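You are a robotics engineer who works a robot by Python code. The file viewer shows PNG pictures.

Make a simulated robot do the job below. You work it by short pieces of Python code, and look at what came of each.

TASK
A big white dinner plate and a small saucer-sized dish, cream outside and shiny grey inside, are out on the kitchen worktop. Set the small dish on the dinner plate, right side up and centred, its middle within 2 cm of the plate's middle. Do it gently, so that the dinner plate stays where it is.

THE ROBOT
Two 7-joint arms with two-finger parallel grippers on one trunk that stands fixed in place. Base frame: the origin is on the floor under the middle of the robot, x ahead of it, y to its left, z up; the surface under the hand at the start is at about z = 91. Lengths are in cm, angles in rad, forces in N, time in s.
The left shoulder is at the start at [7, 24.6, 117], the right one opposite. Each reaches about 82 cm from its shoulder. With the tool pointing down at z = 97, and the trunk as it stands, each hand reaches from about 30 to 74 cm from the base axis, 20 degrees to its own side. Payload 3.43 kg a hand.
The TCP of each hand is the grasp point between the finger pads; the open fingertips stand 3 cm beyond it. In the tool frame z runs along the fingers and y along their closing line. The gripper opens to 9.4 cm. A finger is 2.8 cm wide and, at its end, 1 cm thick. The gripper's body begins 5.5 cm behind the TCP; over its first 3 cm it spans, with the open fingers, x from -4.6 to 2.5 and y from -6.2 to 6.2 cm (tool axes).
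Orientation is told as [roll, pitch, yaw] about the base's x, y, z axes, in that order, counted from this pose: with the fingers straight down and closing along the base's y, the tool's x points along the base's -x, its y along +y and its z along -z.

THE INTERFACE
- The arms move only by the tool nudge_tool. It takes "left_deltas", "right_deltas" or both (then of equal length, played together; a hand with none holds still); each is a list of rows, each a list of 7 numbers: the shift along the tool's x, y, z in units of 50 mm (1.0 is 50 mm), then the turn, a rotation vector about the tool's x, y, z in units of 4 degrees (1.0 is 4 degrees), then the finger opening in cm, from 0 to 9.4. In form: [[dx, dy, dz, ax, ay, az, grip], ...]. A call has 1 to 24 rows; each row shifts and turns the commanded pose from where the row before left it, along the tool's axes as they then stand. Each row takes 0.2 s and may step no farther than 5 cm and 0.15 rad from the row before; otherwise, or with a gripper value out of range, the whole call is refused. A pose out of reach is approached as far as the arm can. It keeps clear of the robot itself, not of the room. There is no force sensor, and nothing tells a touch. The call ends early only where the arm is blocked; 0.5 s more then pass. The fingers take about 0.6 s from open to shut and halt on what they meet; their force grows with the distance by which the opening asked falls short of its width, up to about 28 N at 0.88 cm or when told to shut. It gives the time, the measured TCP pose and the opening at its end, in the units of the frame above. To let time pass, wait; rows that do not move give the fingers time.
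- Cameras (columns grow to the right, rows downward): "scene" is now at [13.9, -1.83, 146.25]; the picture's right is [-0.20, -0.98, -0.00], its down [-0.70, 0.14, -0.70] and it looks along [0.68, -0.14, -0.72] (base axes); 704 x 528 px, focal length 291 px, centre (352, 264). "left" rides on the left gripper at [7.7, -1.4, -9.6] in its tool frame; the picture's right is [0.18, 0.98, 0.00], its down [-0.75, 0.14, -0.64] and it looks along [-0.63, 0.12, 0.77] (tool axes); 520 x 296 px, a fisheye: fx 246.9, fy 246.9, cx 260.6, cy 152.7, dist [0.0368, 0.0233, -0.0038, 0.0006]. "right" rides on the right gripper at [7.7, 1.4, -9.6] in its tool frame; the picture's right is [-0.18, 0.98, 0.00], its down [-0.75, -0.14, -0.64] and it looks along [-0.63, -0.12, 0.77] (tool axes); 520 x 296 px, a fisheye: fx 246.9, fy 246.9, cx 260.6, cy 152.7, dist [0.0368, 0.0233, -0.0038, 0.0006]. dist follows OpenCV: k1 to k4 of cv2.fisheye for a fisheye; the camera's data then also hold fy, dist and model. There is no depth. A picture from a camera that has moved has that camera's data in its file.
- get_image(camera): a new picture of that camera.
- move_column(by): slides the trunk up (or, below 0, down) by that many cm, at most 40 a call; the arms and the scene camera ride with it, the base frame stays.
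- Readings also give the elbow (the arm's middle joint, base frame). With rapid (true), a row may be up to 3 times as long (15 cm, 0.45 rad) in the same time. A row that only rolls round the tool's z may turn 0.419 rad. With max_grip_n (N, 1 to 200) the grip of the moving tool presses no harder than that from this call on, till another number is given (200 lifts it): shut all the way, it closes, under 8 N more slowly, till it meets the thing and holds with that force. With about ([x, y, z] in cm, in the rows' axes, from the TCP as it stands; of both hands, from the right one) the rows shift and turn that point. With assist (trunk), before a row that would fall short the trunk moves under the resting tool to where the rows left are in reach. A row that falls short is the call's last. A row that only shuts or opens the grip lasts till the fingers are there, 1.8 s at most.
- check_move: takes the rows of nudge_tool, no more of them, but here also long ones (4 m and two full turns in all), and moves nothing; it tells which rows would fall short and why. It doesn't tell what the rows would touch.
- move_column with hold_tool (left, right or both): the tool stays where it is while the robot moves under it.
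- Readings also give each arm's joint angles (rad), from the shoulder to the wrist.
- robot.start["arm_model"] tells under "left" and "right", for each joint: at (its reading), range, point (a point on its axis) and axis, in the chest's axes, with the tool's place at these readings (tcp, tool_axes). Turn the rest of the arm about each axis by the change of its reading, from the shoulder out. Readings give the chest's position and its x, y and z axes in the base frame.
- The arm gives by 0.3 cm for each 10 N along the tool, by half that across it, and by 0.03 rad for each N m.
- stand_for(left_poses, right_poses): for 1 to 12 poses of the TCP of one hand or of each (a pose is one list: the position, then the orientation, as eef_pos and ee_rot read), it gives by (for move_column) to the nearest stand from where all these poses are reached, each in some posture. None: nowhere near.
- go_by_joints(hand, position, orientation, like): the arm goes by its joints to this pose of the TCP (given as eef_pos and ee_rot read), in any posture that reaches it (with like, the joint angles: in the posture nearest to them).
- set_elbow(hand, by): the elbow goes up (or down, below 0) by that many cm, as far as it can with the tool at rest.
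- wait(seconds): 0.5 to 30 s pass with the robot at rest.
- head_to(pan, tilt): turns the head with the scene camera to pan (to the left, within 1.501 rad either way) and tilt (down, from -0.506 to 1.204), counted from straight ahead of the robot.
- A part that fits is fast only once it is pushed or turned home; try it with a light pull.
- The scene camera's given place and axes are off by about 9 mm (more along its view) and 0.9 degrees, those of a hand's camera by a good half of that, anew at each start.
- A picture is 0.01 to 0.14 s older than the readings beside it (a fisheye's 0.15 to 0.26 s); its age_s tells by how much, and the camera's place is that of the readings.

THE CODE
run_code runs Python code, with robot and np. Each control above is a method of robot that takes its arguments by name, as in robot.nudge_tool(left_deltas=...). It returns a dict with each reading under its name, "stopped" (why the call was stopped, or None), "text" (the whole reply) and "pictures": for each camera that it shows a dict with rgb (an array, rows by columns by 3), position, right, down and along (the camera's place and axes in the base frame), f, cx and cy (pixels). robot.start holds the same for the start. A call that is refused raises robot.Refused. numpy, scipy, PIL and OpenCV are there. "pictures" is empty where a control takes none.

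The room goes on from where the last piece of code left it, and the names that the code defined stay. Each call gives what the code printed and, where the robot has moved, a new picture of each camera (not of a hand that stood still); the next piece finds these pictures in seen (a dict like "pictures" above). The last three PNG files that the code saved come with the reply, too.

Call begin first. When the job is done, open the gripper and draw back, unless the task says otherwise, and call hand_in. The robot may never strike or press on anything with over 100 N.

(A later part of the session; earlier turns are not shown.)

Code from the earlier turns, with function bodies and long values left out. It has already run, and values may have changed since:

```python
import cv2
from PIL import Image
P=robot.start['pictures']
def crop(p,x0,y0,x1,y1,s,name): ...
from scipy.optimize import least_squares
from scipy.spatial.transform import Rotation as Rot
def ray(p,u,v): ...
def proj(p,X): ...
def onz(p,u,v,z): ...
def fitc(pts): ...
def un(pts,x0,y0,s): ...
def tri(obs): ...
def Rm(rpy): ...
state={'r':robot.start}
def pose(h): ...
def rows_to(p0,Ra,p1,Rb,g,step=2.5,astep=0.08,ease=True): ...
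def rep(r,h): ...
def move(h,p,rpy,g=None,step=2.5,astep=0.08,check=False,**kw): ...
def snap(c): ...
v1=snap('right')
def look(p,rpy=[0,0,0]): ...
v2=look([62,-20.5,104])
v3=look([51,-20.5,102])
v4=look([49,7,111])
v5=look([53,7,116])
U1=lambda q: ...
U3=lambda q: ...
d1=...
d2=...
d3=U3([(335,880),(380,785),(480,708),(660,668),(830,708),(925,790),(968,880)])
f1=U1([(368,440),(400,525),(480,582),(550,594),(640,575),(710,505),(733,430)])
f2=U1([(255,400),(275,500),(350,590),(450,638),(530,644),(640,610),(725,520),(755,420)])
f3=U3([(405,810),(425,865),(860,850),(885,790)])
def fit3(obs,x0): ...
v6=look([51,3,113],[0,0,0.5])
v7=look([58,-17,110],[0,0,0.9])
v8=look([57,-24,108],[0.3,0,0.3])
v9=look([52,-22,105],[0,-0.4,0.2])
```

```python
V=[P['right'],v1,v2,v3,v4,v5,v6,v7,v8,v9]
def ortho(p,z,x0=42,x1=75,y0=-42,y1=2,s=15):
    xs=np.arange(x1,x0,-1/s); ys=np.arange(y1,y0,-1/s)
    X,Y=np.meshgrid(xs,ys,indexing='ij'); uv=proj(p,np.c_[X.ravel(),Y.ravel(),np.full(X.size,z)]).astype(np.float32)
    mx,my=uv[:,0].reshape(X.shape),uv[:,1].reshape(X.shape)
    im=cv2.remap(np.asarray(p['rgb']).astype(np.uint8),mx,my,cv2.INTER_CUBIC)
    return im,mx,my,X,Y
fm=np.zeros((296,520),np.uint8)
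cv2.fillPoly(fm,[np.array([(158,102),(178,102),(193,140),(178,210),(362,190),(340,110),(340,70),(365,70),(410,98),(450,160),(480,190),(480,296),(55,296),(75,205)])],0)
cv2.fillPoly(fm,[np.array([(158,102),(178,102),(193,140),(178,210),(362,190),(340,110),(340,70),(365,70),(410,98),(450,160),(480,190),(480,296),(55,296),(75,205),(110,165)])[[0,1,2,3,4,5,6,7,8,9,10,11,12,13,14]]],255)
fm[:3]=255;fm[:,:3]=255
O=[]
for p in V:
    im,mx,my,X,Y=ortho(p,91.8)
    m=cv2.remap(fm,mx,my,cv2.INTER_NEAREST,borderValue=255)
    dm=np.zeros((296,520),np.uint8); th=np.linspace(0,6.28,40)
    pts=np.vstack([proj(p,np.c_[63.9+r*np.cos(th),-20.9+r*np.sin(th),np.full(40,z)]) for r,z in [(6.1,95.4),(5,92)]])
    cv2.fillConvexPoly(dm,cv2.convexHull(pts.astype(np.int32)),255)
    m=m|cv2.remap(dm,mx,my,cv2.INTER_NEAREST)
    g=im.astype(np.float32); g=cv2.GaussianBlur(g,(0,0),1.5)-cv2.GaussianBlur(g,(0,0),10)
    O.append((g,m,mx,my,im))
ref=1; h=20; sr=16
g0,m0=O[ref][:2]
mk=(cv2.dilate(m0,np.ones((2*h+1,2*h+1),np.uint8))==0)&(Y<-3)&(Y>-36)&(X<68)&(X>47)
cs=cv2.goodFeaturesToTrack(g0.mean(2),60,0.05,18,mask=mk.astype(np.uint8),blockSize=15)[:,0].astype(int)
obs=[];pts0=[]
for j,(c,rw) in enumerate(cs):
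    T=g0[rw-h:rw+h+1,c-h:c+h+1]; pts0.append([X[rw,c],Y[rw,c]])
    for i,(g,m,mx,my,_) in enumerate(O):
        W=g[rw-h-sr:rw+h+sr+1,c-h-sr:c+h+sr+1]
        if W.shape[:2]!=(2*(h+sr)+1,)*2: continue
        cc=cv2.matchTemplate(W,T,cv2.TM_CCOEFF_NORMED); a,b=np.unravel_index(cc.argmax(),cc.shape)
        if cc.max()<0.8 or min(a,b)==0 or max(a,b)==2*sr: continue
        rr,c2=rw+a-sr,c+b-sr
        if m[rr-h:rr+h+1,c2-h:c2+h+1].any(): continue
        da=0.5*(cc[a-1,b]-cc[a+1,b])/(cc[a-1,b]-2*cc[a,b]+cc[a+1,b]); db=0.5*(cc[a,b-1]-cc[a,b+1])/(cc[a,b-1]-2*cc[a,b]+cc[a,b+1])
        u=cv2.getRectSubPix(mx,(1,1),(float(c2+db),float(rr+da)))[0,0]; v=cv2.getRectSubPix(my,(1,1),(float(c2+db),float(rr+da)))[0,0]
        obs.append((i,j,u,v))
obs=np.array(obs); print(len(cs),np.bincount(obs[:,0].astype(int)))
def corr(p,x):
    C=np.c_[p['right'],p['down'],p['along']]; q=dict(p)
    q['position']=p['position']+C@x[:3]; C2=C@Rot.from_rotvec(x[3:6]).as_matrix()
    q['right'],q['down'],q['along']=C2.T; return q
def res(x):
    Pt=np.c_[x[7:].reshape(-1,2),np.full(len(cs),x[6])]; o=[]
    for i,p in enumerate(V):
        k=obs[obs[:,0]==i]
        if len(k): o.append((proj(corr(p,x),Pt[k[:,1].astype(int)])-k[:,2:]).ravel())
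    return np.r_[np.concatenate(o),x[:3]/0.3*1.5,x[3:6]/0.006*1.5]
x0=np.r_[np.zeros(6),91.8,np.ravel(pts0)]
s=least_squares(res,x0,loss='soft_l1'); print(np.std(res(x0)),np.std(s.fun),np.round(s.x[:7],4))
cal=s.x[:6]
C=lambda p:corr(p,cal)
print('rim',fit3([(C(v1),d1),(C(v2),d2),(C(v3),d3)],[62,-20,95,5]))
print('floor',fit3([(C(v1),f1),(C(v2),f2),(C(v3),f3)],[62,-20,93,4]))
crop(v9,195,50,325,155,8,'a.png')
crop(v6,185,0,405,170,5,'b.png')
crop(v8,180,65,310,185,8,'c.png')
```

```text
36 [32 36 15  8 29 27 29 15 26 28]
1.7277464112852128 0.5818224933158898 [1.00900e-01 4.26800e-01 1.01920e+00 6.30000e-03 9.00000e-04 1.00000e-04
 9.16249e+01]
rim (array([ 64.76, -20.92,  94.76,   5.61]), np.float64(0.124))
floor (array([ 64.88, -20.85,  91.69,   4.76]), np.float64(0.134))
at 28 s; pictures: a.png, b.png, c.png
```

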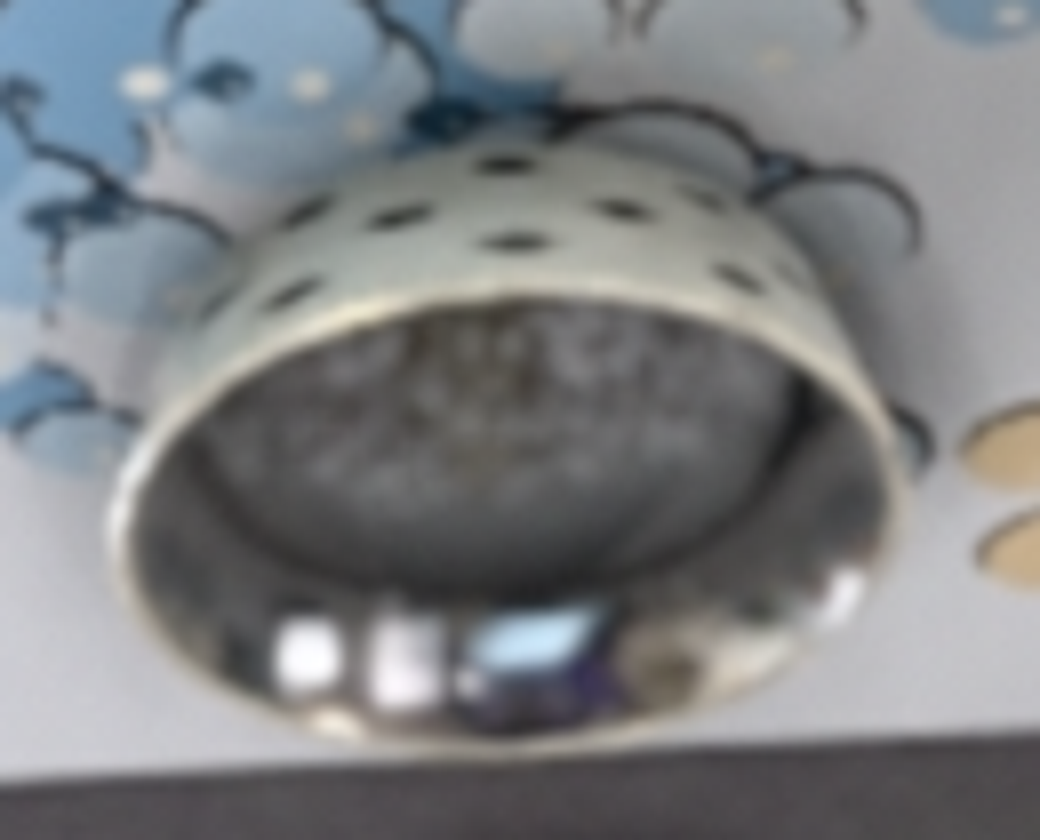

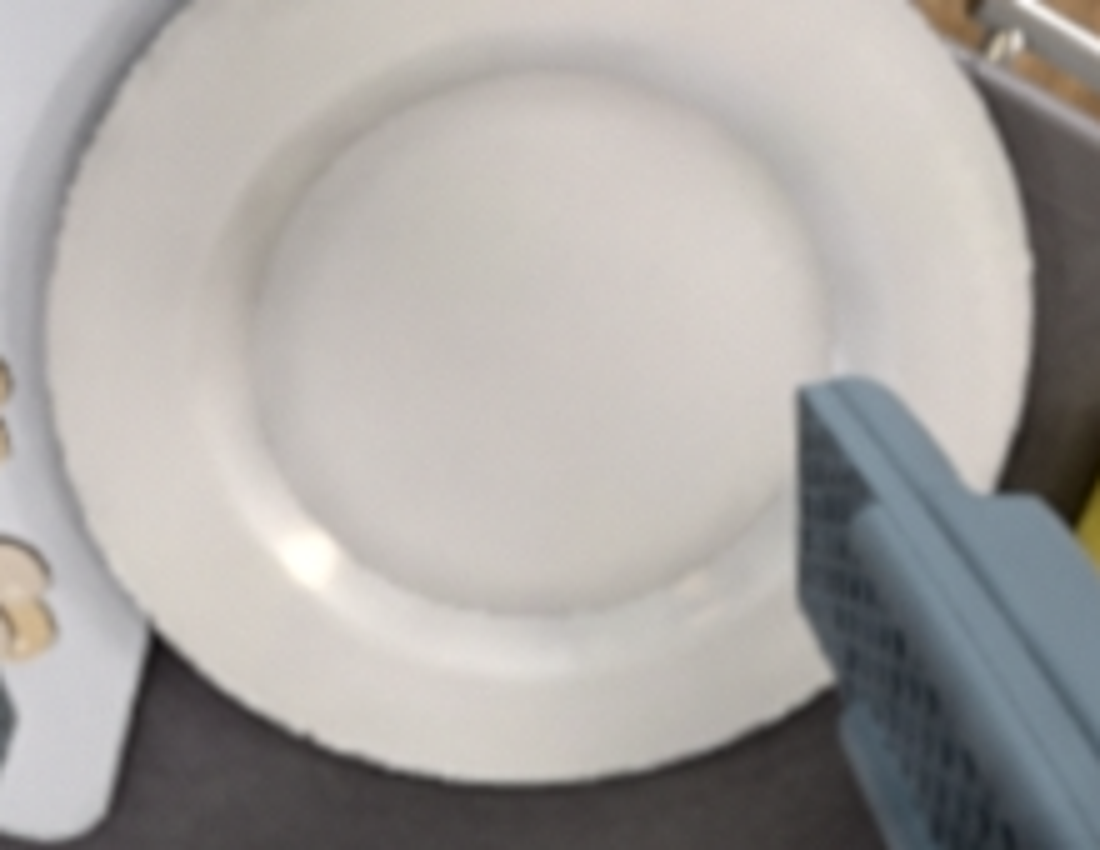

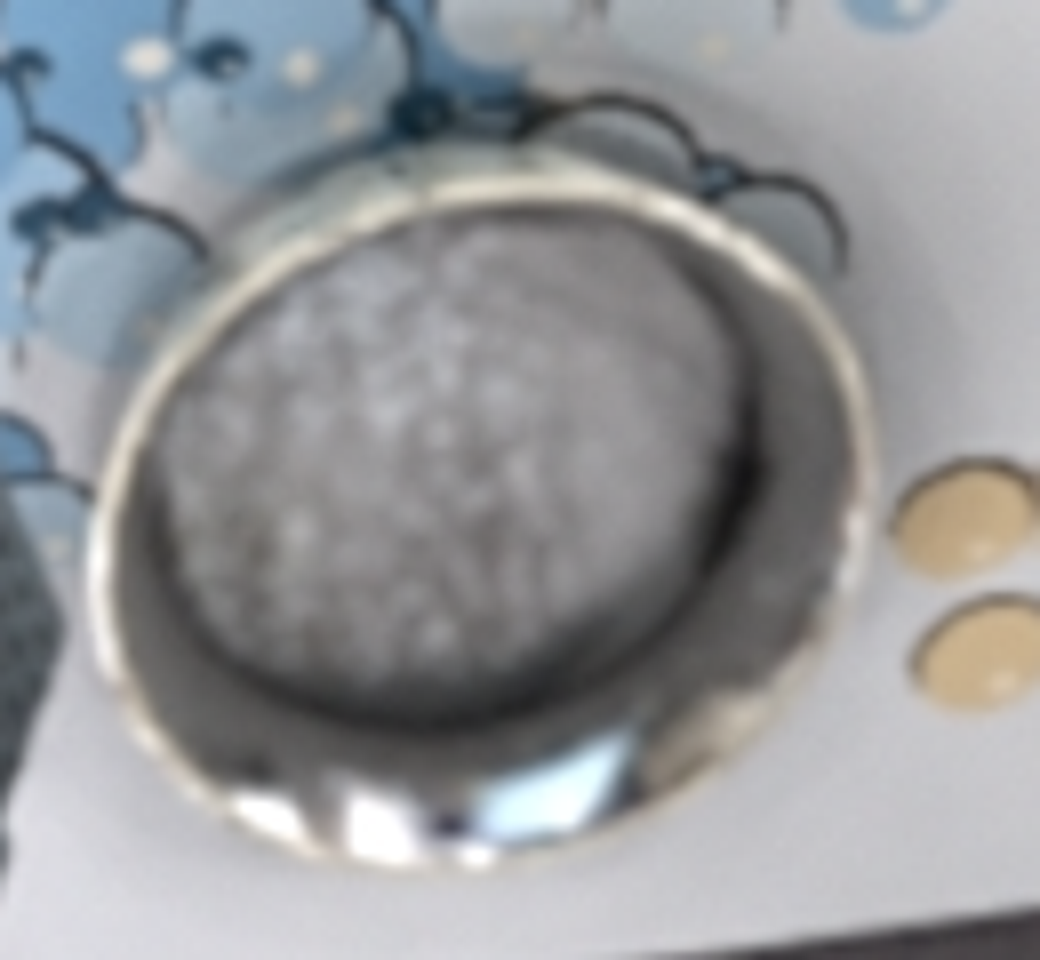

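```python
d9=un([(108,530),(150,430),(260,340),(400,286),(530,276),(700,300),(840,385),(908,490),(880,600),(790,680),(650,740),(500,757),(330,735),(200,670),(130,600)],195,50,8)
f9=un([(195,450),(260,540),(380,590),(500,602),(620,582),(740,520),(805,410)],195,50,8)
d8=un([(88,580),(115,440),(200,310),(350,215),(520,172),(680,195),(810,290),(876,460),(850,610),(760,735),(600,835),(430,870),(270,840),(140,740)],180,65,8)
f8=un([(155,500),(195,620),(290,700),(430,725),(570,685),(690,595),(750,480),(740,350)],180,65,8)
for nm,F in [('raw',lambda p:p),('cal',C)]:
    print(nm,'rim',fit3([(F(v1),d1),(F(v2),d2),(F(v3),d3),(F(v8),d8),(F(v9),d9)],[62,-20,95,5]))
    print(nm,'floor',fit3([(F(v1),f1),(F(v2),f2),(F(v3),f3),(F(v8),f8),(F(v9),f9)],[62,-20,93,4]))
p6=un([(48,330),(75,180),(140,55),(960,60),(1015,180),(1033,310),(1005,465),(800,703),(670,762),(520,785),(380,768),(240,705),(110,575),(62,450)],185,0,5)
w6=un([(250,350),(290,210),(400,105),(540,68),(690,105),(800,215),(828,330),(740,540),(650,595),(540,616),(420,596),(290,490)],185,0,5)
p5=un([(72,140),(85,30),(92,270),(150,368),(250,452),(380,496),(480,503),(600,473),(720,405),(815,275),(839,140),(822,20)],160,0,4)
w5=un([(228,140),(250,40),(250,245),(350,345),(450,368),(560,345),(645,270),(682,150),(650,35)],160,0,4)
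p4=un([(445,170),(465,70),(455,265),(510,360),(600,432),(700,453),(750,450)],100,0,3)
w4=un([(572,185),(610,85),(700,15),(790,8),(880,60),(918,160),(895,245),(600,285),(680,342)],100,0,3)
for nm,F in [('raw',lambda p:p),('cal',C)]:
    print(nm,'plate rim',fit3([(F(v4),p4),(F(v5),p5),(F(v6),p6)],[54,8,93,12]))
    print(nm,'plate well',fit3([(F(v4),w4),(F(v5),w5),(F(v6),w6)],[54,8,92,7]))
    for z in [91.5,92,93,94]: print(z,[fitc([onz(F(p),*q,z) for q in d]) for p,d in [(v4,p4),(v5,p5),(v6,p6),(v4,w4),(v5,w5),(v6,w6)]])
# fingertips
pt,Rt=pose('right')
for F in [lambda p:p,C]:
    print([np.round(proj(F(v9),pt+Rt@np.array(q))[0],1) for q in [(1.0,4.7,3),(1.4,4.7,3),(-1.0,4.7,3),(1.0,-4.7,3),(1.4,-4.7,3),(-1.0,-4.7,3)]])
crop(v2,130,60,400,220,4,'a.png')
crop(v7,310,55,490,210,6,'b.png')
crop(v9,400,0,520,130,7,'c.png')
```

```text
raw rim (array([ 64.41, -21.03,  94.52,   5.77]), np.float64(0.171))
raw floor (array([ 64.4 , -20.98,  91.99,   4.73]), np.float64(0.173))
cal rim (array([ 64.8 , -20.94,  94.67,   5.6 ]), np.float64(0.117))
cal floor (array([ 64.74, -20.9 ,  92.29,   4.56]), np.float64(0.134))
raw plate rim (array([54.01,  8.59, 93.81, 12.79]), np.float64(0.137))
raw plate well (array([53.87,  8.51, 92.5 ,  7.67]), np.float64(0.149))
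91.5 [array([54.91,  9.79, 14.01,  0.08]), array([54.61,  8.64, 13.72,  0.09]), array([54.78,  9.08, 13.88,  0.08]), array([5.438e+01, 9.020e+00, 7.890e+00, 4.000e-02]), array([54.09,  8.59,  7.95,  0.08]), array([54.14,  8.56,  7.96,  0.07])]
92 [array([54.71,  9.61, 13.78,  0.08]), array([54.47,  8.64, 13.52,  0.09]), array([54.61,  8.95, 13.65,  0.08]), array([5.418e+01, 8.850e+00, 7.760e+00, 4.000e-02]), array([53.96,  8.58,  7.83,  0.08]), array([53.98,  8.43,  7.83,  0.06])]
93 [array([54.29,  9.25, 13.31,  0.07]), array([54.2 ,  8.63, 13.12,  0.09]), array([54.26,  8.68, 13.21,  0.08]), array([5.377e+01, 8.520e+00, 7.490e+00, 4.000e-02]), array([53.71,  8.58,  7.6 ,  0.08]), array([53.65,  8.18,  7.58,  0.06])]
94 [array([53.87,  8.89, 12.83,  0.07]), array([53.93,  8.62, 12.72,  0.09]), array([53.91,  8.4 , 12.77,  0.08]), array([5.337e+01, 8.190e+00, 7.230e+00, 3.000e-02]), array([53.45,  8.57,  7.37,  0.07]), array([53.32,  7.92,  7.32,  0.06])]
cal plate rim (array([54.47,  8.63, 93.9 , 12.55]), np.float64(0.087))
cal plate well (array([54.5 ,  8.56, 92.33,  7.57]), np.float64(0.105))
91.5 [array([55.46,  9.53, 13.7 ,  0.07]), array([55.19,  8.64, 13.5 ,  0.1 ]), array([55.23,  9.28, 13.61,  0.08]), array([5.495e+01, 8.830e+00, 7.740e+00, 4.000e-02]), array([54.71,  8.58,  7.82,  0.08]), array([54.65,  8.78,  7.8 ,  0.06])]
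92 [array([55.25,  9.35, 13.46,  0.07]), array([55.06,  8.64, 13.3 ,  0.09]), array([55.06,  9.14, 13.38,  0.08]), array([5.475e+01, 8.660e+00, 7.610e+00, 4.000e-02]), array([54.59,  8.57,  7.7 ,  0.08]), array([54.49,  8.65,  7.67,  0.06])]
93 [array([54.84,  8.99, 12.99,  0.07]), array([54.79,  8.63, 12.9 ,  0.09]), array([54.72,  8.87, 12.94,  0.08]), array([5.436e+01, 8.330e+00, 7.340e+00, 4.000e-02]), array([54.34,  8.57,  7.47,  0.07]), array([54.17,  8.39,  7.42,  0.06])]
94 [array([54.43,  8.64, 12.52,  0.07]), array([54.53,  8.62, 12.5 ,  0.09]), array([54.38,  8.6 , 12.5 ,  0.07]), array([5.396e+01, 7.990e+00, 7.070e+00, 3.000e-02]), array([54.09,  8.56,  7.24,  0.07]), array([5.384e+01, 8.140e+00, 7.170e+00, 5.000e-02])]
[array([337.3,  87.9]), array([337.2,  81.6]), array([337.7, 117. ]), array([182.1, 113.5]), array([179.8, 108. ]), array([192.8, 139. ])]
[array([340.5,  77. ]), array([340.3,  70.2]), array([340.9, 108.7]), array([175.1, 105.1]), array([172.7,  99.2]), array([186.7, 132.8])]
at 28 s; pictures: a.png, b.png, c.png
```

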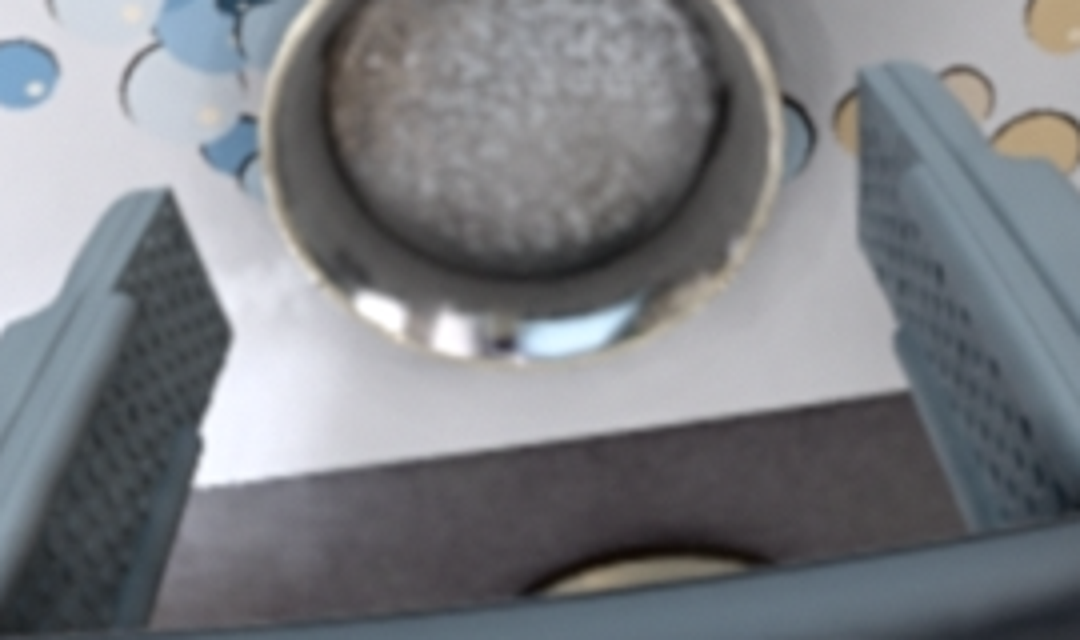

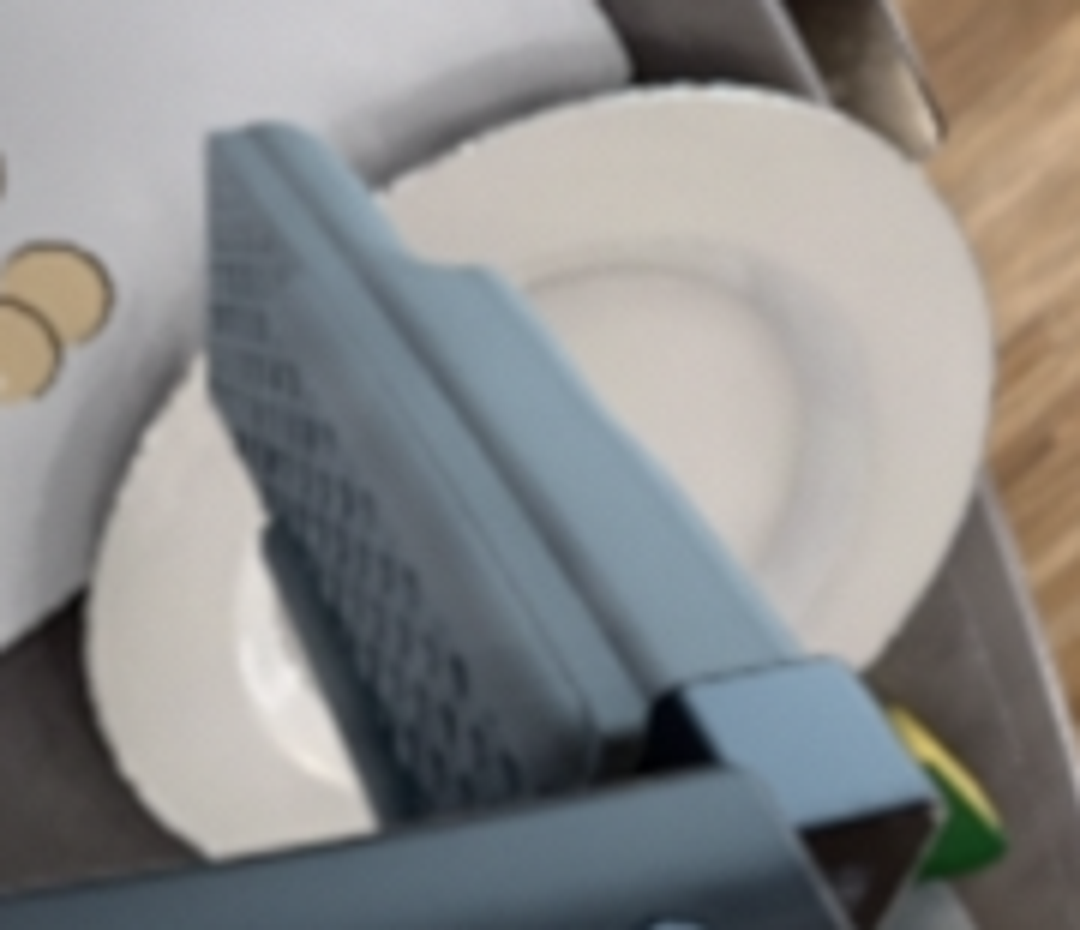

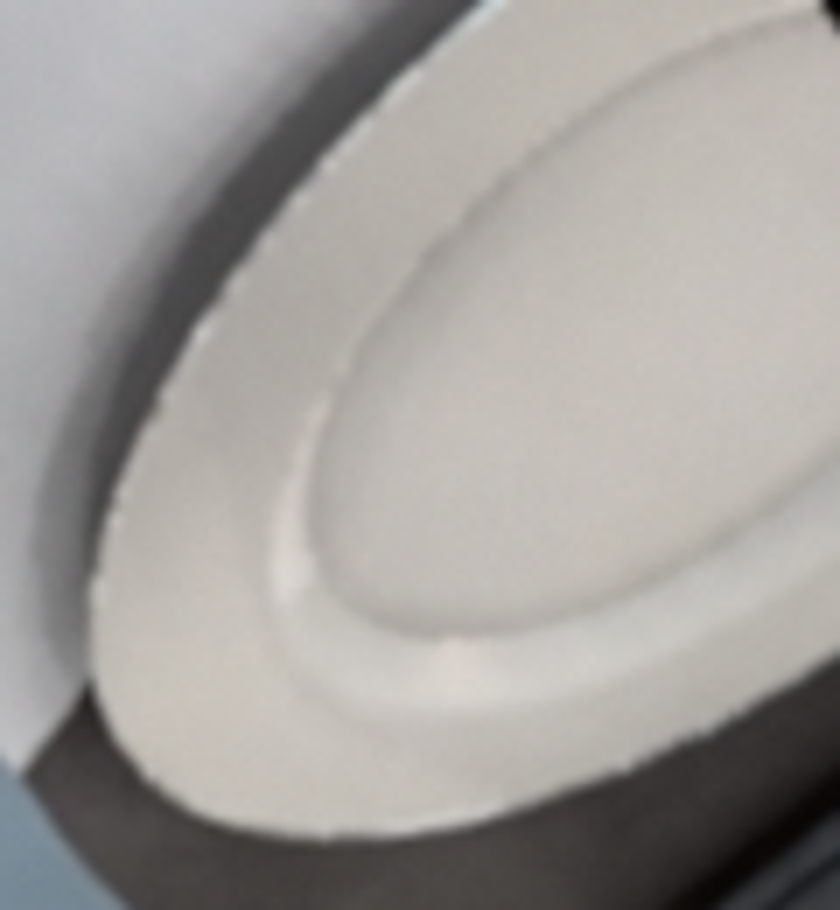

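```python
tipo=np.array(un([(859,72),(860,242),(167,187),(232,333)],130,60,4))
def res2(x):
    w=x[-1]
    T=np.array([pt+Rt@np.array(q) for q in [(w,4.7,3),(-w,4.7,3),(w,-4.7,3),(-w,-4.7,3)]])
    return np.r_[res(x[:-1]),2*(proj(corr(v9,x),T)-tipo).ravel()]
s2=least_squares(res2,np.r_[s.x,1.3],loss='soft_l1'); print(np.std(s2.fun),np.round(s2.x[:7],4),s2.x[-1],np.round(s2.fun[-8:]/2,1))
cal_old=cal.copy(); cal=s2.x[:6]
p7=un([(400,182),(550,112),(700,85),(830,105),(930,170),(985,280),(990,420),(940,570),(870,665),(200,845),(120,760),(85,630),(115,500),(180,380)],310,55,6)
w7=un([(540,283),(640,263),(740,290),(800,370),(800,470),(765,560)],310,55,6)
p9=un([(470,15),(330,160),(205,325),(120,500),(90,630),(125,750),(200,820),(340,842),(500,812),(700,735),(820,665)],400,0,7)
w9=un([(800,12),(660,65),(530,160),(315,460),(315,550),(370,615),(450,638),(560,612),(700,545),(820,455)],400,0,7)
print('rim',fit3([(C(v1),d1),(C(v2),d2),(C(v3),d3),(C(v8),d8),(C(v9),d9)],[62,-20,95,5]))
print('floor',fit3([(C(v1),f1),(C(v2),f2),(C(v3),f3),(C(v8),f8),(C(v9),f9)],[62,-20,93,4]))
print('plate rim',fit3([(C(v4),p4),(C(v5),p5),(C(v6),p6),(C(v7),p7),(C(v9),p9)],[54,8,93,12]))
print('plate well',fit3([(C(v4),w4),(C(v5),w5),(C(v6),w6),(C(v7),w7),(C(v9),w9)],[54,8,92,7]))
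# outside dots of the dish -> outer wall profile
for a,b in [((515,242),(600,651)),((507,164),(600,599)),((400,215),(517,645)),((621,208),(683,619)),((738,276),(781,659)),((292,292),(440,710))]:
    X_,e=tri([(C(v9),*un([a],195,50,8)[0]),(C(v3),*U3([b])[0])]); print(X_,e)
def overlay(p,circs,box,sc,name):
    x0,y0,x1,y1=box
    im=np.array(Image.fromarray(np.asarray(p['rgb']).astype(np.uint8)).crop(box).resize(((x1-x0)*sc,(y1-y0)*sc),Image.BICUBIC))
    th=np.linspace(0,2*np.pi,60)
    for (cx,cy,z,r),col in circs:
        uv=(proj(p,np.c_[cx+r*np.cos(th),cy+r*np.sin(th),np.full(60,z)])+.5-[x0,y0])*sc-.5
        for q in uv: cv2.circle(im,(int(q[0]),int(q[1])),2,col,-1)
    Image.fromarray(im).save(name)
overlay(C(v9),[((64.6,-20.95,94.7,5.6),(255,0,0)),((64.6,-20.95,91.6,4.5),(0,255,0))],(195,50,325,155),8,'a.png')
```

```text
0.7041534317327895 [ 6.40000e-02 -1.97000e-02  1.14210e+00  1.30000e-03  7.00000e-04
  5.00000e-04  9.13625e+01] 1.3324986282007976 [-2.1 -0.2 -2.2 -0.5  1.3 -0.1  0.9  0. ]
rim (array([ 64.59, -20.95,  94.46,   5.58]), np.float64(0.122))
floor (array([ 64.53, -20.91,  92.12,   4.53]), np.float64(0.143))
plate rim (array([54.63,  8.69, 92.9 , 12.83]), np.float64(0.102))
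plate well (array([54.61,  8.67, 91.24,  7.72]), np.float64(0.157))
[ 59.09 -21.08  93.74] [array([ 0.2, -0.6]), array([-0.2,  0.6])]
[ 59.37 -21.07  92.11] [array([ 0.1, -0.4]), array([-0.1,  0.4])]
[ 59.3  -22.43  93.03] [array([ 0.1, -0.4]), array([-0.1,  0.4])]
[ 59.23 -19.75  93.09] [array([ 0.2, -0.5]), array([-0.1,  0.5])]
[ 59.84 -18.31  93.68] [array([ 0.3, -0.6]), array([-0.2,  0.6])]
[ 59.76 -23.77  93.81] [array([ 0.1, -0.3]), array([-0.1,  0.3])]
at 28 s; pictures: a.png
```

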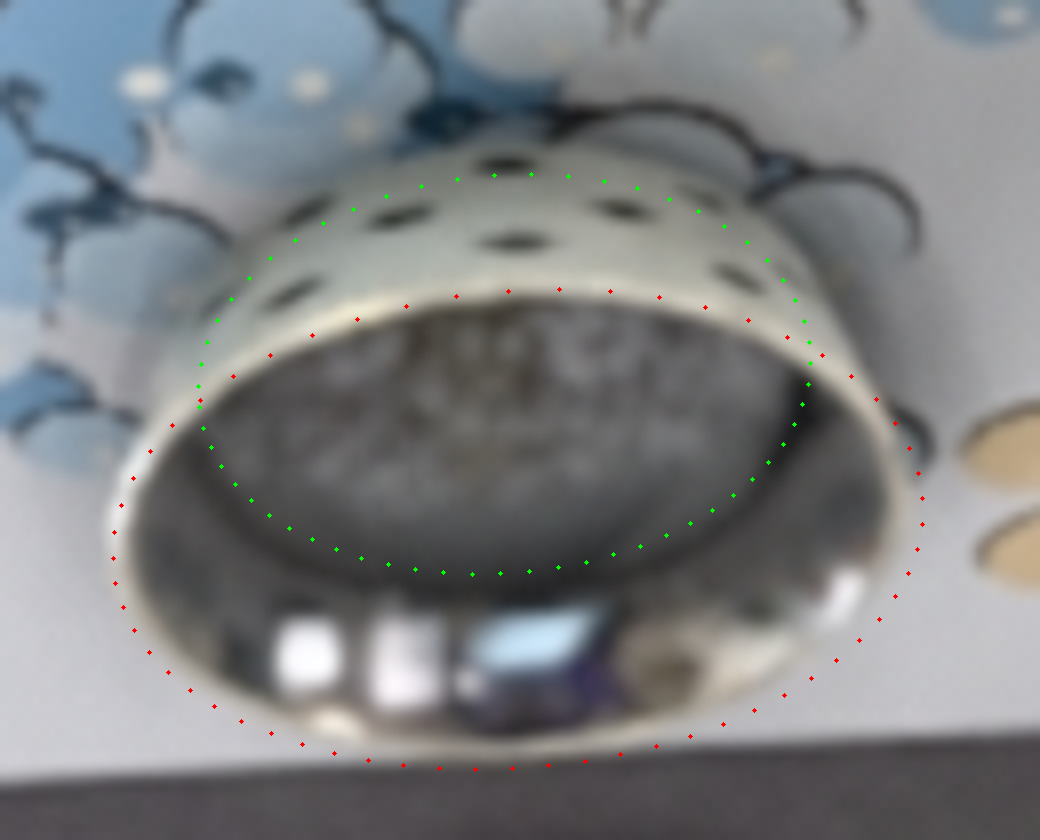

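```python
print('lamp base',tri([(C(v9),261,178),(C(v1),293,197),(C(v6),94,183)]))
dc=np.array([64.6,-20.95]); pc=np.array([54.6,8.7])
ROLL=0.19
def gp(c,yaw,z,r=5.6): return np.r_[c+r*np.array([np.sin(yaw),-np.cos(yaw)]),z]
Y0=0.1
G=gp(dc,Y0,95.65); tz=Rm([ROLL,0,Y0])[:,2]
pre=G-5*tz; print(G,pre)
move('right',pre,[ROLL,0,Y0],check=True)
move('right',G,[ROLL,0,Y0],check=True)
r=move('right',[58,-26,104],[ROLL,0,Y0],g=3.2)
r=move('right',pre,[ROLL,0,Y0],step=1.5)
state['r']=robot.wait(seconds=0.5); print(state['r']['text'])
v10=snap('right')
overlay(C(v10),[((64.6,-20.95,94.46,5.58),(255,0,0))],(180,0,440,190),4,'a.png')
```

```text
lamp base (array([ 83.73, -20.11,  93.97]), [array([0.3, 0.9]), array([-1.2, -1. ]), array([0.6, 0.4])])
[ 65.15906713 -26.52202333  95.65      ] [ 65.25333928 -27.46160026 100.56002118]
every row is in reach
every row is in reach
right [57.88, -26.0, 104.19] [0.188, 0.002, 0.1] gap 3.15 elbow [29.7, -42.12, 110.99] stopped None t 30.3
right [65.56, -27.29, 100.56] [0.187, -0.002, 0.102] gap 3.15 elbow [33.66, -36.4, 112.32] stopped None t 32.5
time_s: 33.0
left_eef_pos: [35.89, 25.07, 118.03]
left_ee_rot: [0.0, 0.0, 0.0]
left_finger_gap: 9.38
left_joint angles: [2.957, 1.033, 0.721, 2.138, -0.183, -2.03, 1.524]
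left_elbow: [12.13, 48.48, 132.22]
right_eef_pos: [65.56, -27.29, 100.59]
right_ee_rot: [0.187, -0.002, 0.102]
right_finger_gap: 3.15
right_joint angles: [1.349, 0.494, 2.199, 0.869, 0.459, 2.239, 2.532]
right_elbow: [33.5, -36.37, 112.21]
trunk travel left (down, up): [-74.5, 9.5]
chest position: [-0.02, 0.1, 116.5]
chest axes: [[1.0, 0.0, -0.0001], [0.0, 1.0, 0.0], [0.0001, 0.0, 1.0]]
head pan, tilt: [-0.201, 0.798]
at 33 s; pictures: scene, right, a.png
```

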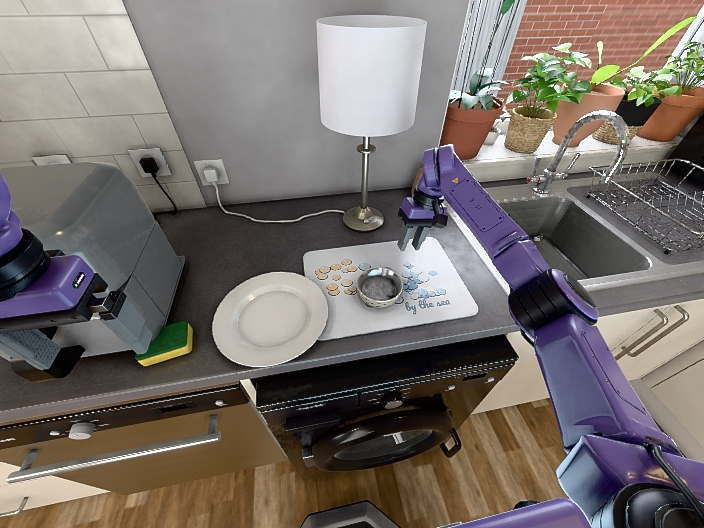

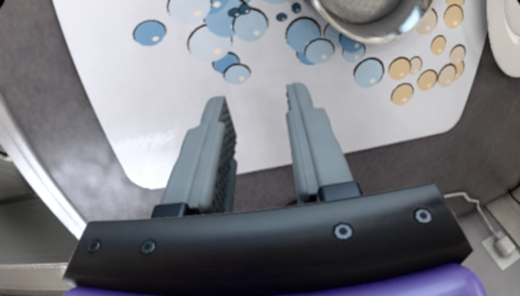

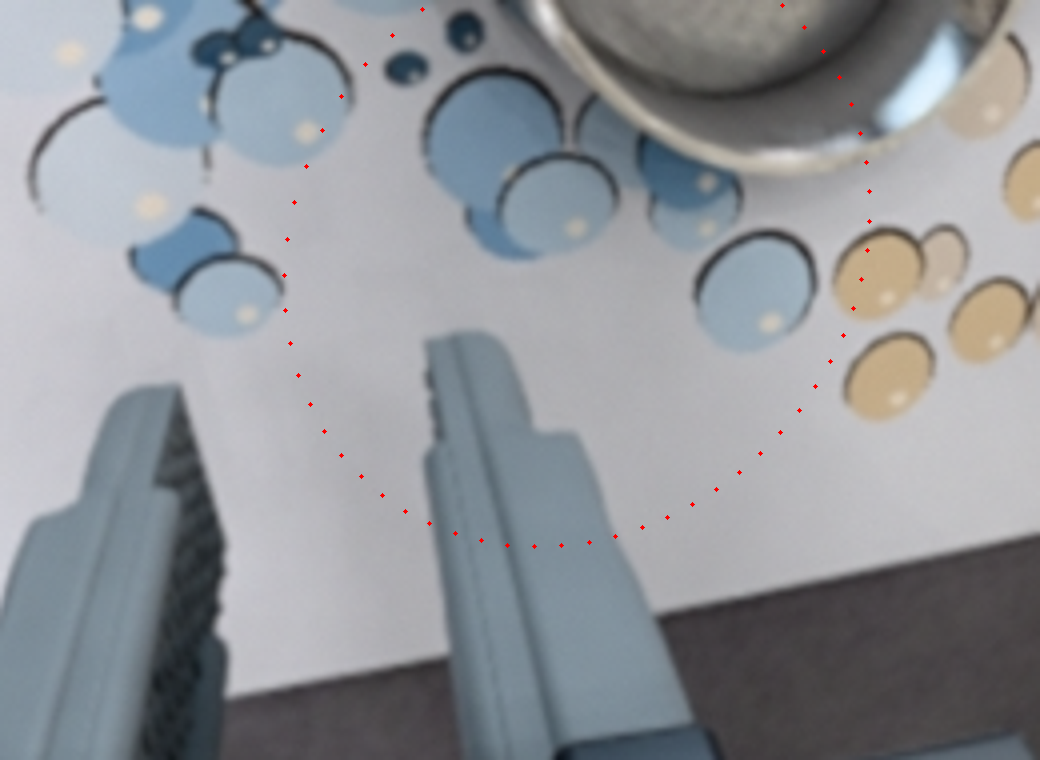

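```python
sa=snap('scene')
move('right',[64,-27,106],[ROLL,0,Y0])
v11=look([52,-20,106],[0,0,0.2])
state['r']=robot.wait(seconds=2)
v11b=snap('right'); sb=snap('scene')
print(np.abs(v11['rgb'].astype(float)-v11b['rgb']).mean())
crop(v11b,170,10,390,180,5,'a.png')
crop(sa,200,220,490,380,4,'b.png')
crop(v11,170,10,390,180,5,'c.png')
```

```text
right [63.89, -27.09, 106.0] [0.197, 0.001, 0.1] gap 3.15 elbow [33.08, -38.0, 114.46] stopped None t 34.6
right [51.99, -19.8, 105.91] [-0.009, -0.003, 0.199] gap 3.15 elbow [29.89, -42.04, 112.56] stopped None t 36.7
9.278859147609147
at 39 s; pictures: scene, right, a.png, b.png, c.png
```

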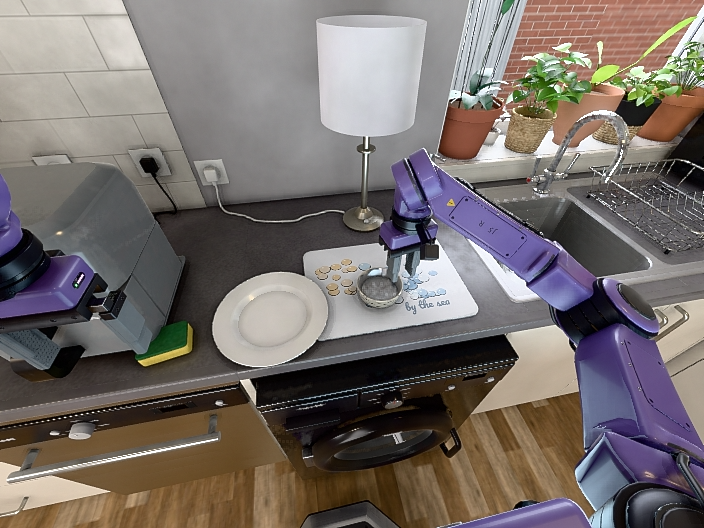

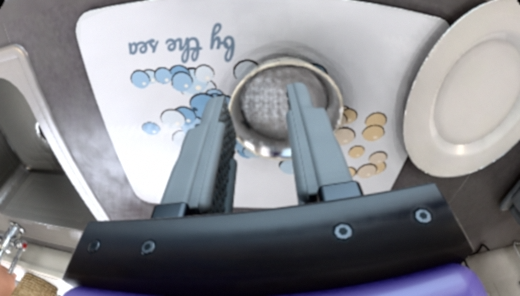

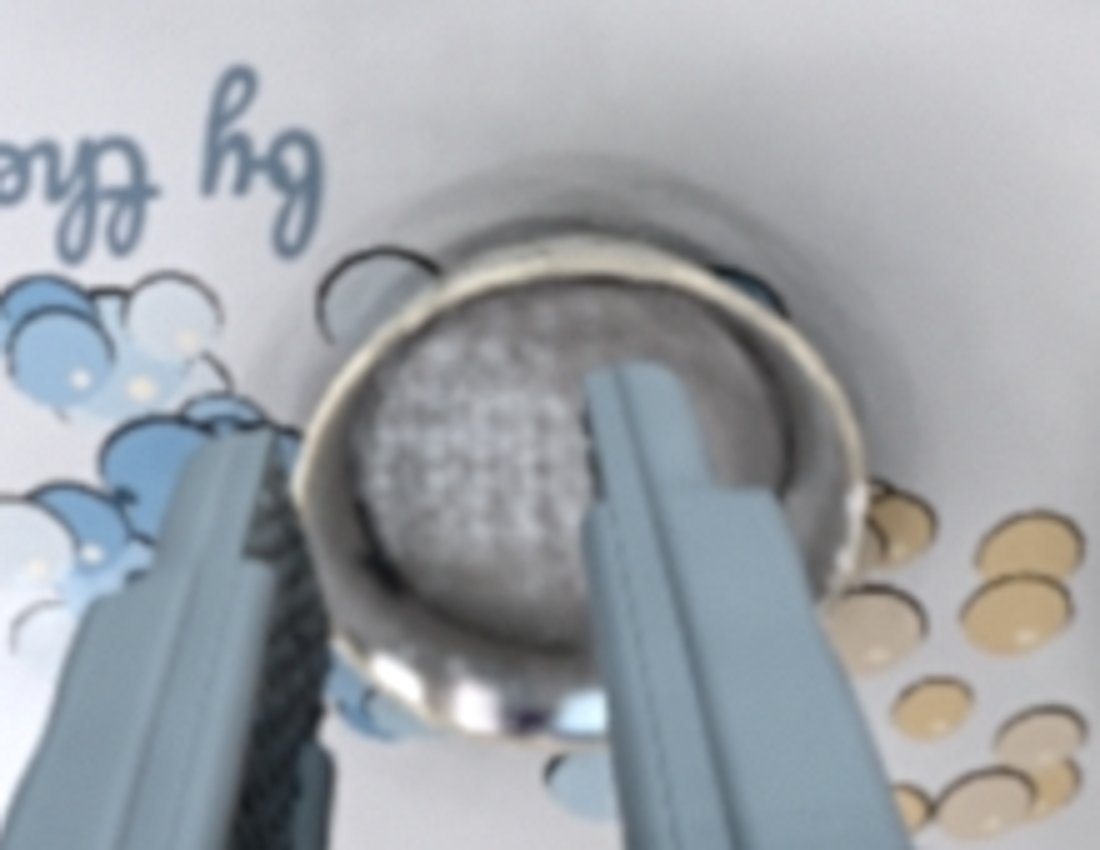

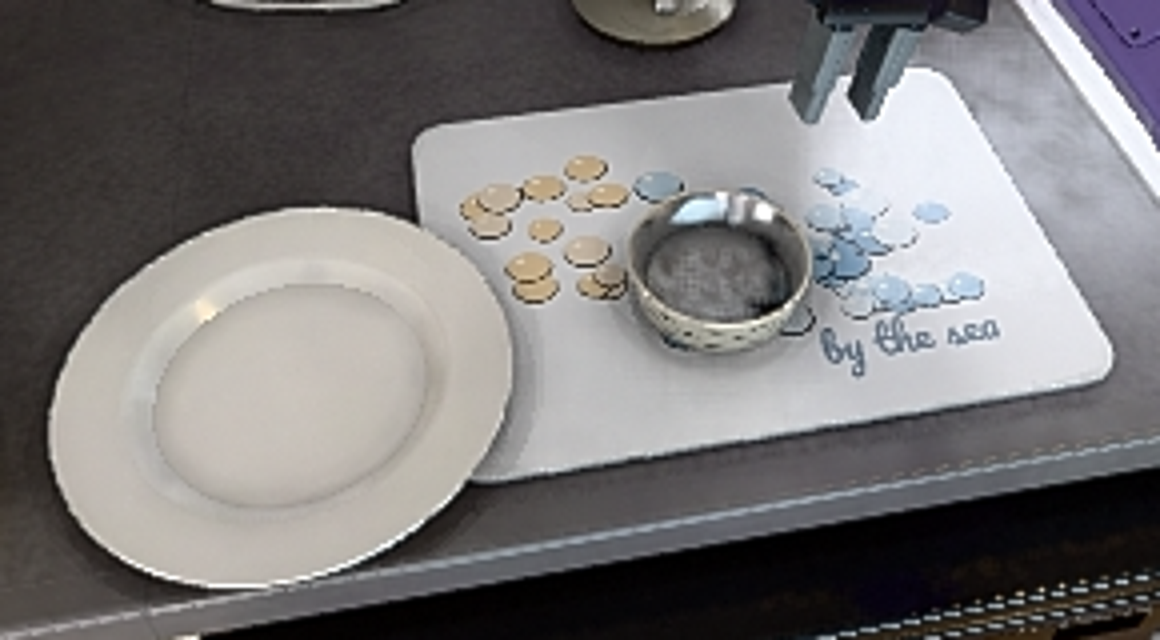

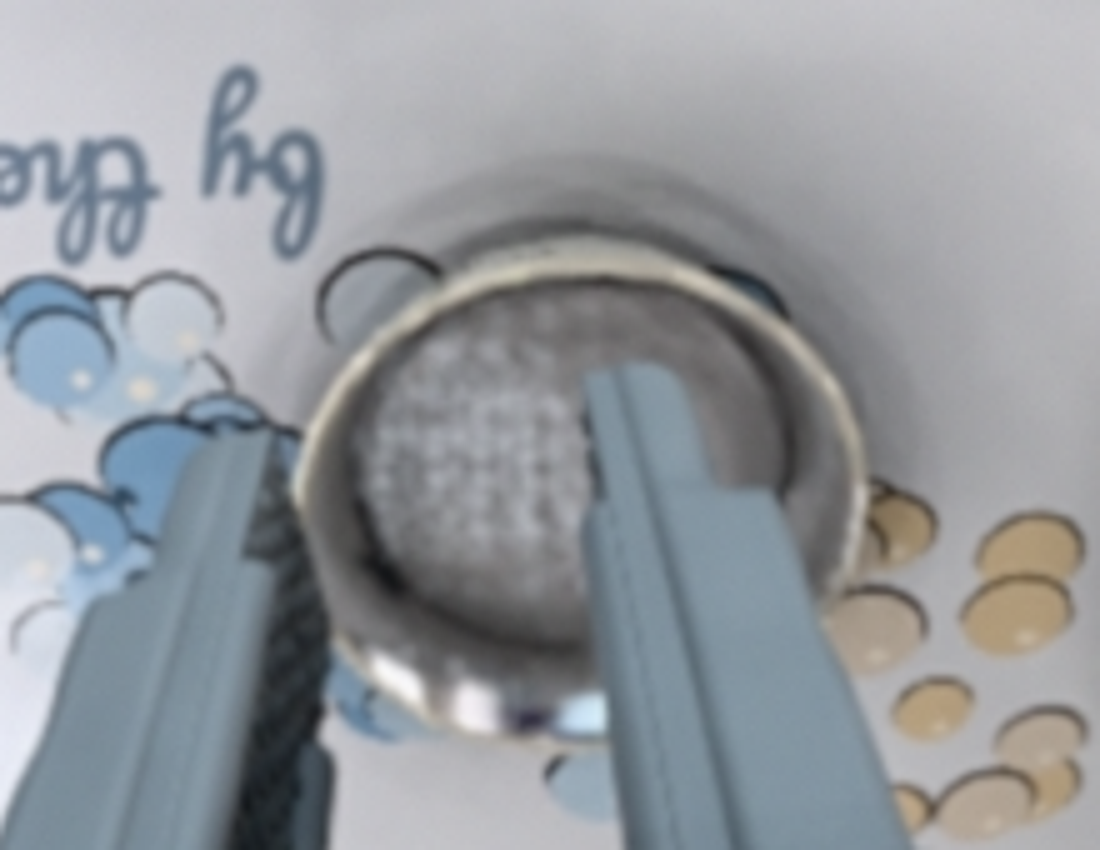

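```python
d11=un([(293,490),(320,400),(400,312),(500,260),(600,250),(720,278),(815,355),(866,470),(850,570),(560,748),(440,728),(350,655)],170,10,5)
d10=un([(522,10),(570,75),(660,142),(790,175),(890,155),(970,90),(1012,20)],180,0,4)
print(fitc([onz(C(v11b),*q,94.46) for q in d11]),fitc([onz(C(v10),*q,94.46) for q in d10]))
print(fit3([(C(v11b),d11),(C(v10),d10)],[57,-17,94.5,5.5]))
dc=fitc([onz(C(v11b),*q,94.46) for q in d11])[:2]
Y0=0.3
G=gp(dc,Y0,95.65); tz=Rm([ROLL,0,Y0])[:,2]; pre=G-4.5*tz; print(G,pre)
move('right',G,[ROLL,0,Y0],check=True)
r=move('right',pre,[ROLL,0,Y0],step=1.5)
state['r']=robot.wait(seconds=0.5); print(state['r']['text'])
v12=snap('right')
overlay(C(v12),[((*dc,94.46,5.58),(255,0,0))],(180,0,440,190),4,'a.png')
```

```text
[ 5.722e+01 -1.732e+01  5.560e+00  5.000e-02] [ 57.34 -17.5    5.63   0.06]
(array([ 57.42, -17.28,  94.15,   5.66]), np.float64(0.06))
[ 58.87491316 -22.66988434  95.65      ] [ 59.12606545 -23.48179141 100.06901906]
every row is in reach
right [59.07, -23.43, 100.01] [0.194, -0.003, 0.298] gap 3.15 elbow [30.72, -40.34, 109.27] stopped None t 41.5
time_s: 42.0
left_eef_pos: [35.89, 25.07, 118.03]
left_ee_rot: [0.0, 0.0, 0.0]
left_finger_gap: 9.38
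left_joint angles: [2.957, 1.033, 0.721, 2.138, -0.183, -2.03, 1.524]
left_elbow: [12.13, 48.48, 132.22]
right_eef_pos: [59.09, -23.41, 100.03]
right_ee_rot: [0.192, -0.005, 0.298]
right_finger_gap: 3.15
right_joint angles: [1.204, 0.644, 2.225, 1.309, 0.496, 2.325, 2.543]
right_elbow: [30.72, -40.34, 109.27]
trunk travel left (down, up): [-74.5, 9.5]
chest position: [-0.02, 0.1, 116.53]
chest axes: [[1.0, 0.0, -0.0001], [0.0, 1.0, 0.0], [0.0001, 0.0, 1.0]]
head pan, tilt: [-0.201, 0.798]
at 42 s; pictures: scene, right, a.png
```

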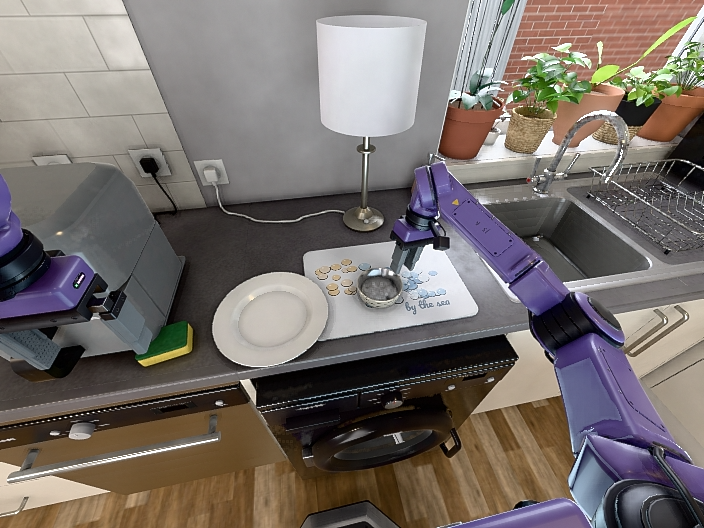

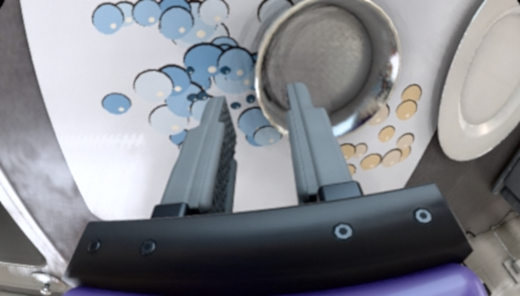

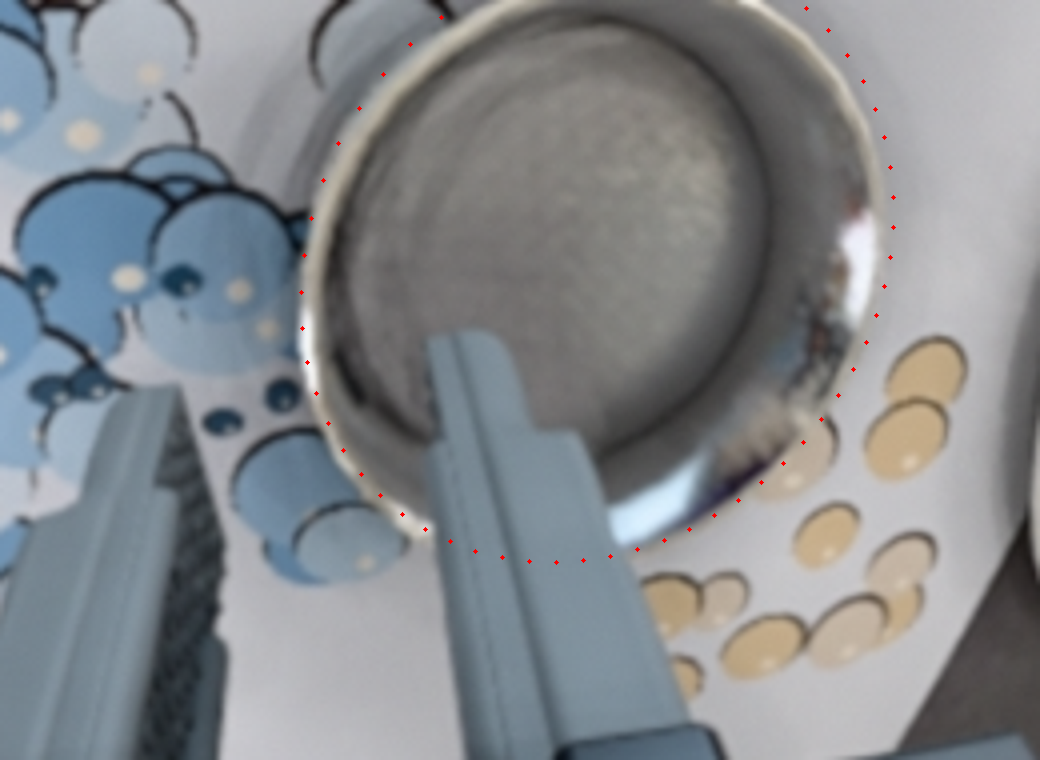

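```python
d12=un([(300,330),(315,210),(375,90),(465,10),(780,8),(855,95),(882,220),(860,340),(800,450),(700,520),(630,550),(410,530),(330,430)],180,0,4)
print(fitc([onz(C(v12),*q,94.4) for q in d12]), fit3([(C(v11b),d11),(C(v10),d10),(C(v12),d12)],[57,-17,94.5,5.5]))
dc=np.array([57.35,-17.33]); G=gp(dc,Y0,95.6,5.55)
r=move('right',G,[ROLL,0,Y0],step=0.8)
state['r']=robot.wait(seconds=0.5); rep(state['r'],'right'); print(G)
v13=snap('right'); s13=snap('scene')
overlay(C(v13),[((*dc,94.3,5.58),(255,0,0))],(180,20,470,230),4,'a.png')
crop(s13,345,230,445,320,9,'b.png')
```

```text
[ 57.39 -17.38   5.52   0.07] (array([ 57.45, -17.25,  94.14,   5.64]), np.float64(0.069))
right [59.04, -22.79, 95.59] [0.196, 0.003, 0.299] gap 3.15 elbow [30.17, -39.51, 107.06] stopped None t 44.0
right [59.04, -22.79, 95.58] [0.196, 0.003, 0.299] gap 3.15 elbow [30.17, -39.51, 107.06] stopped None t 44.5
[ 58.99013715 -22.63211751  95.6       ]
at 44 s; pictures: scene, right, a.png, b.png
```

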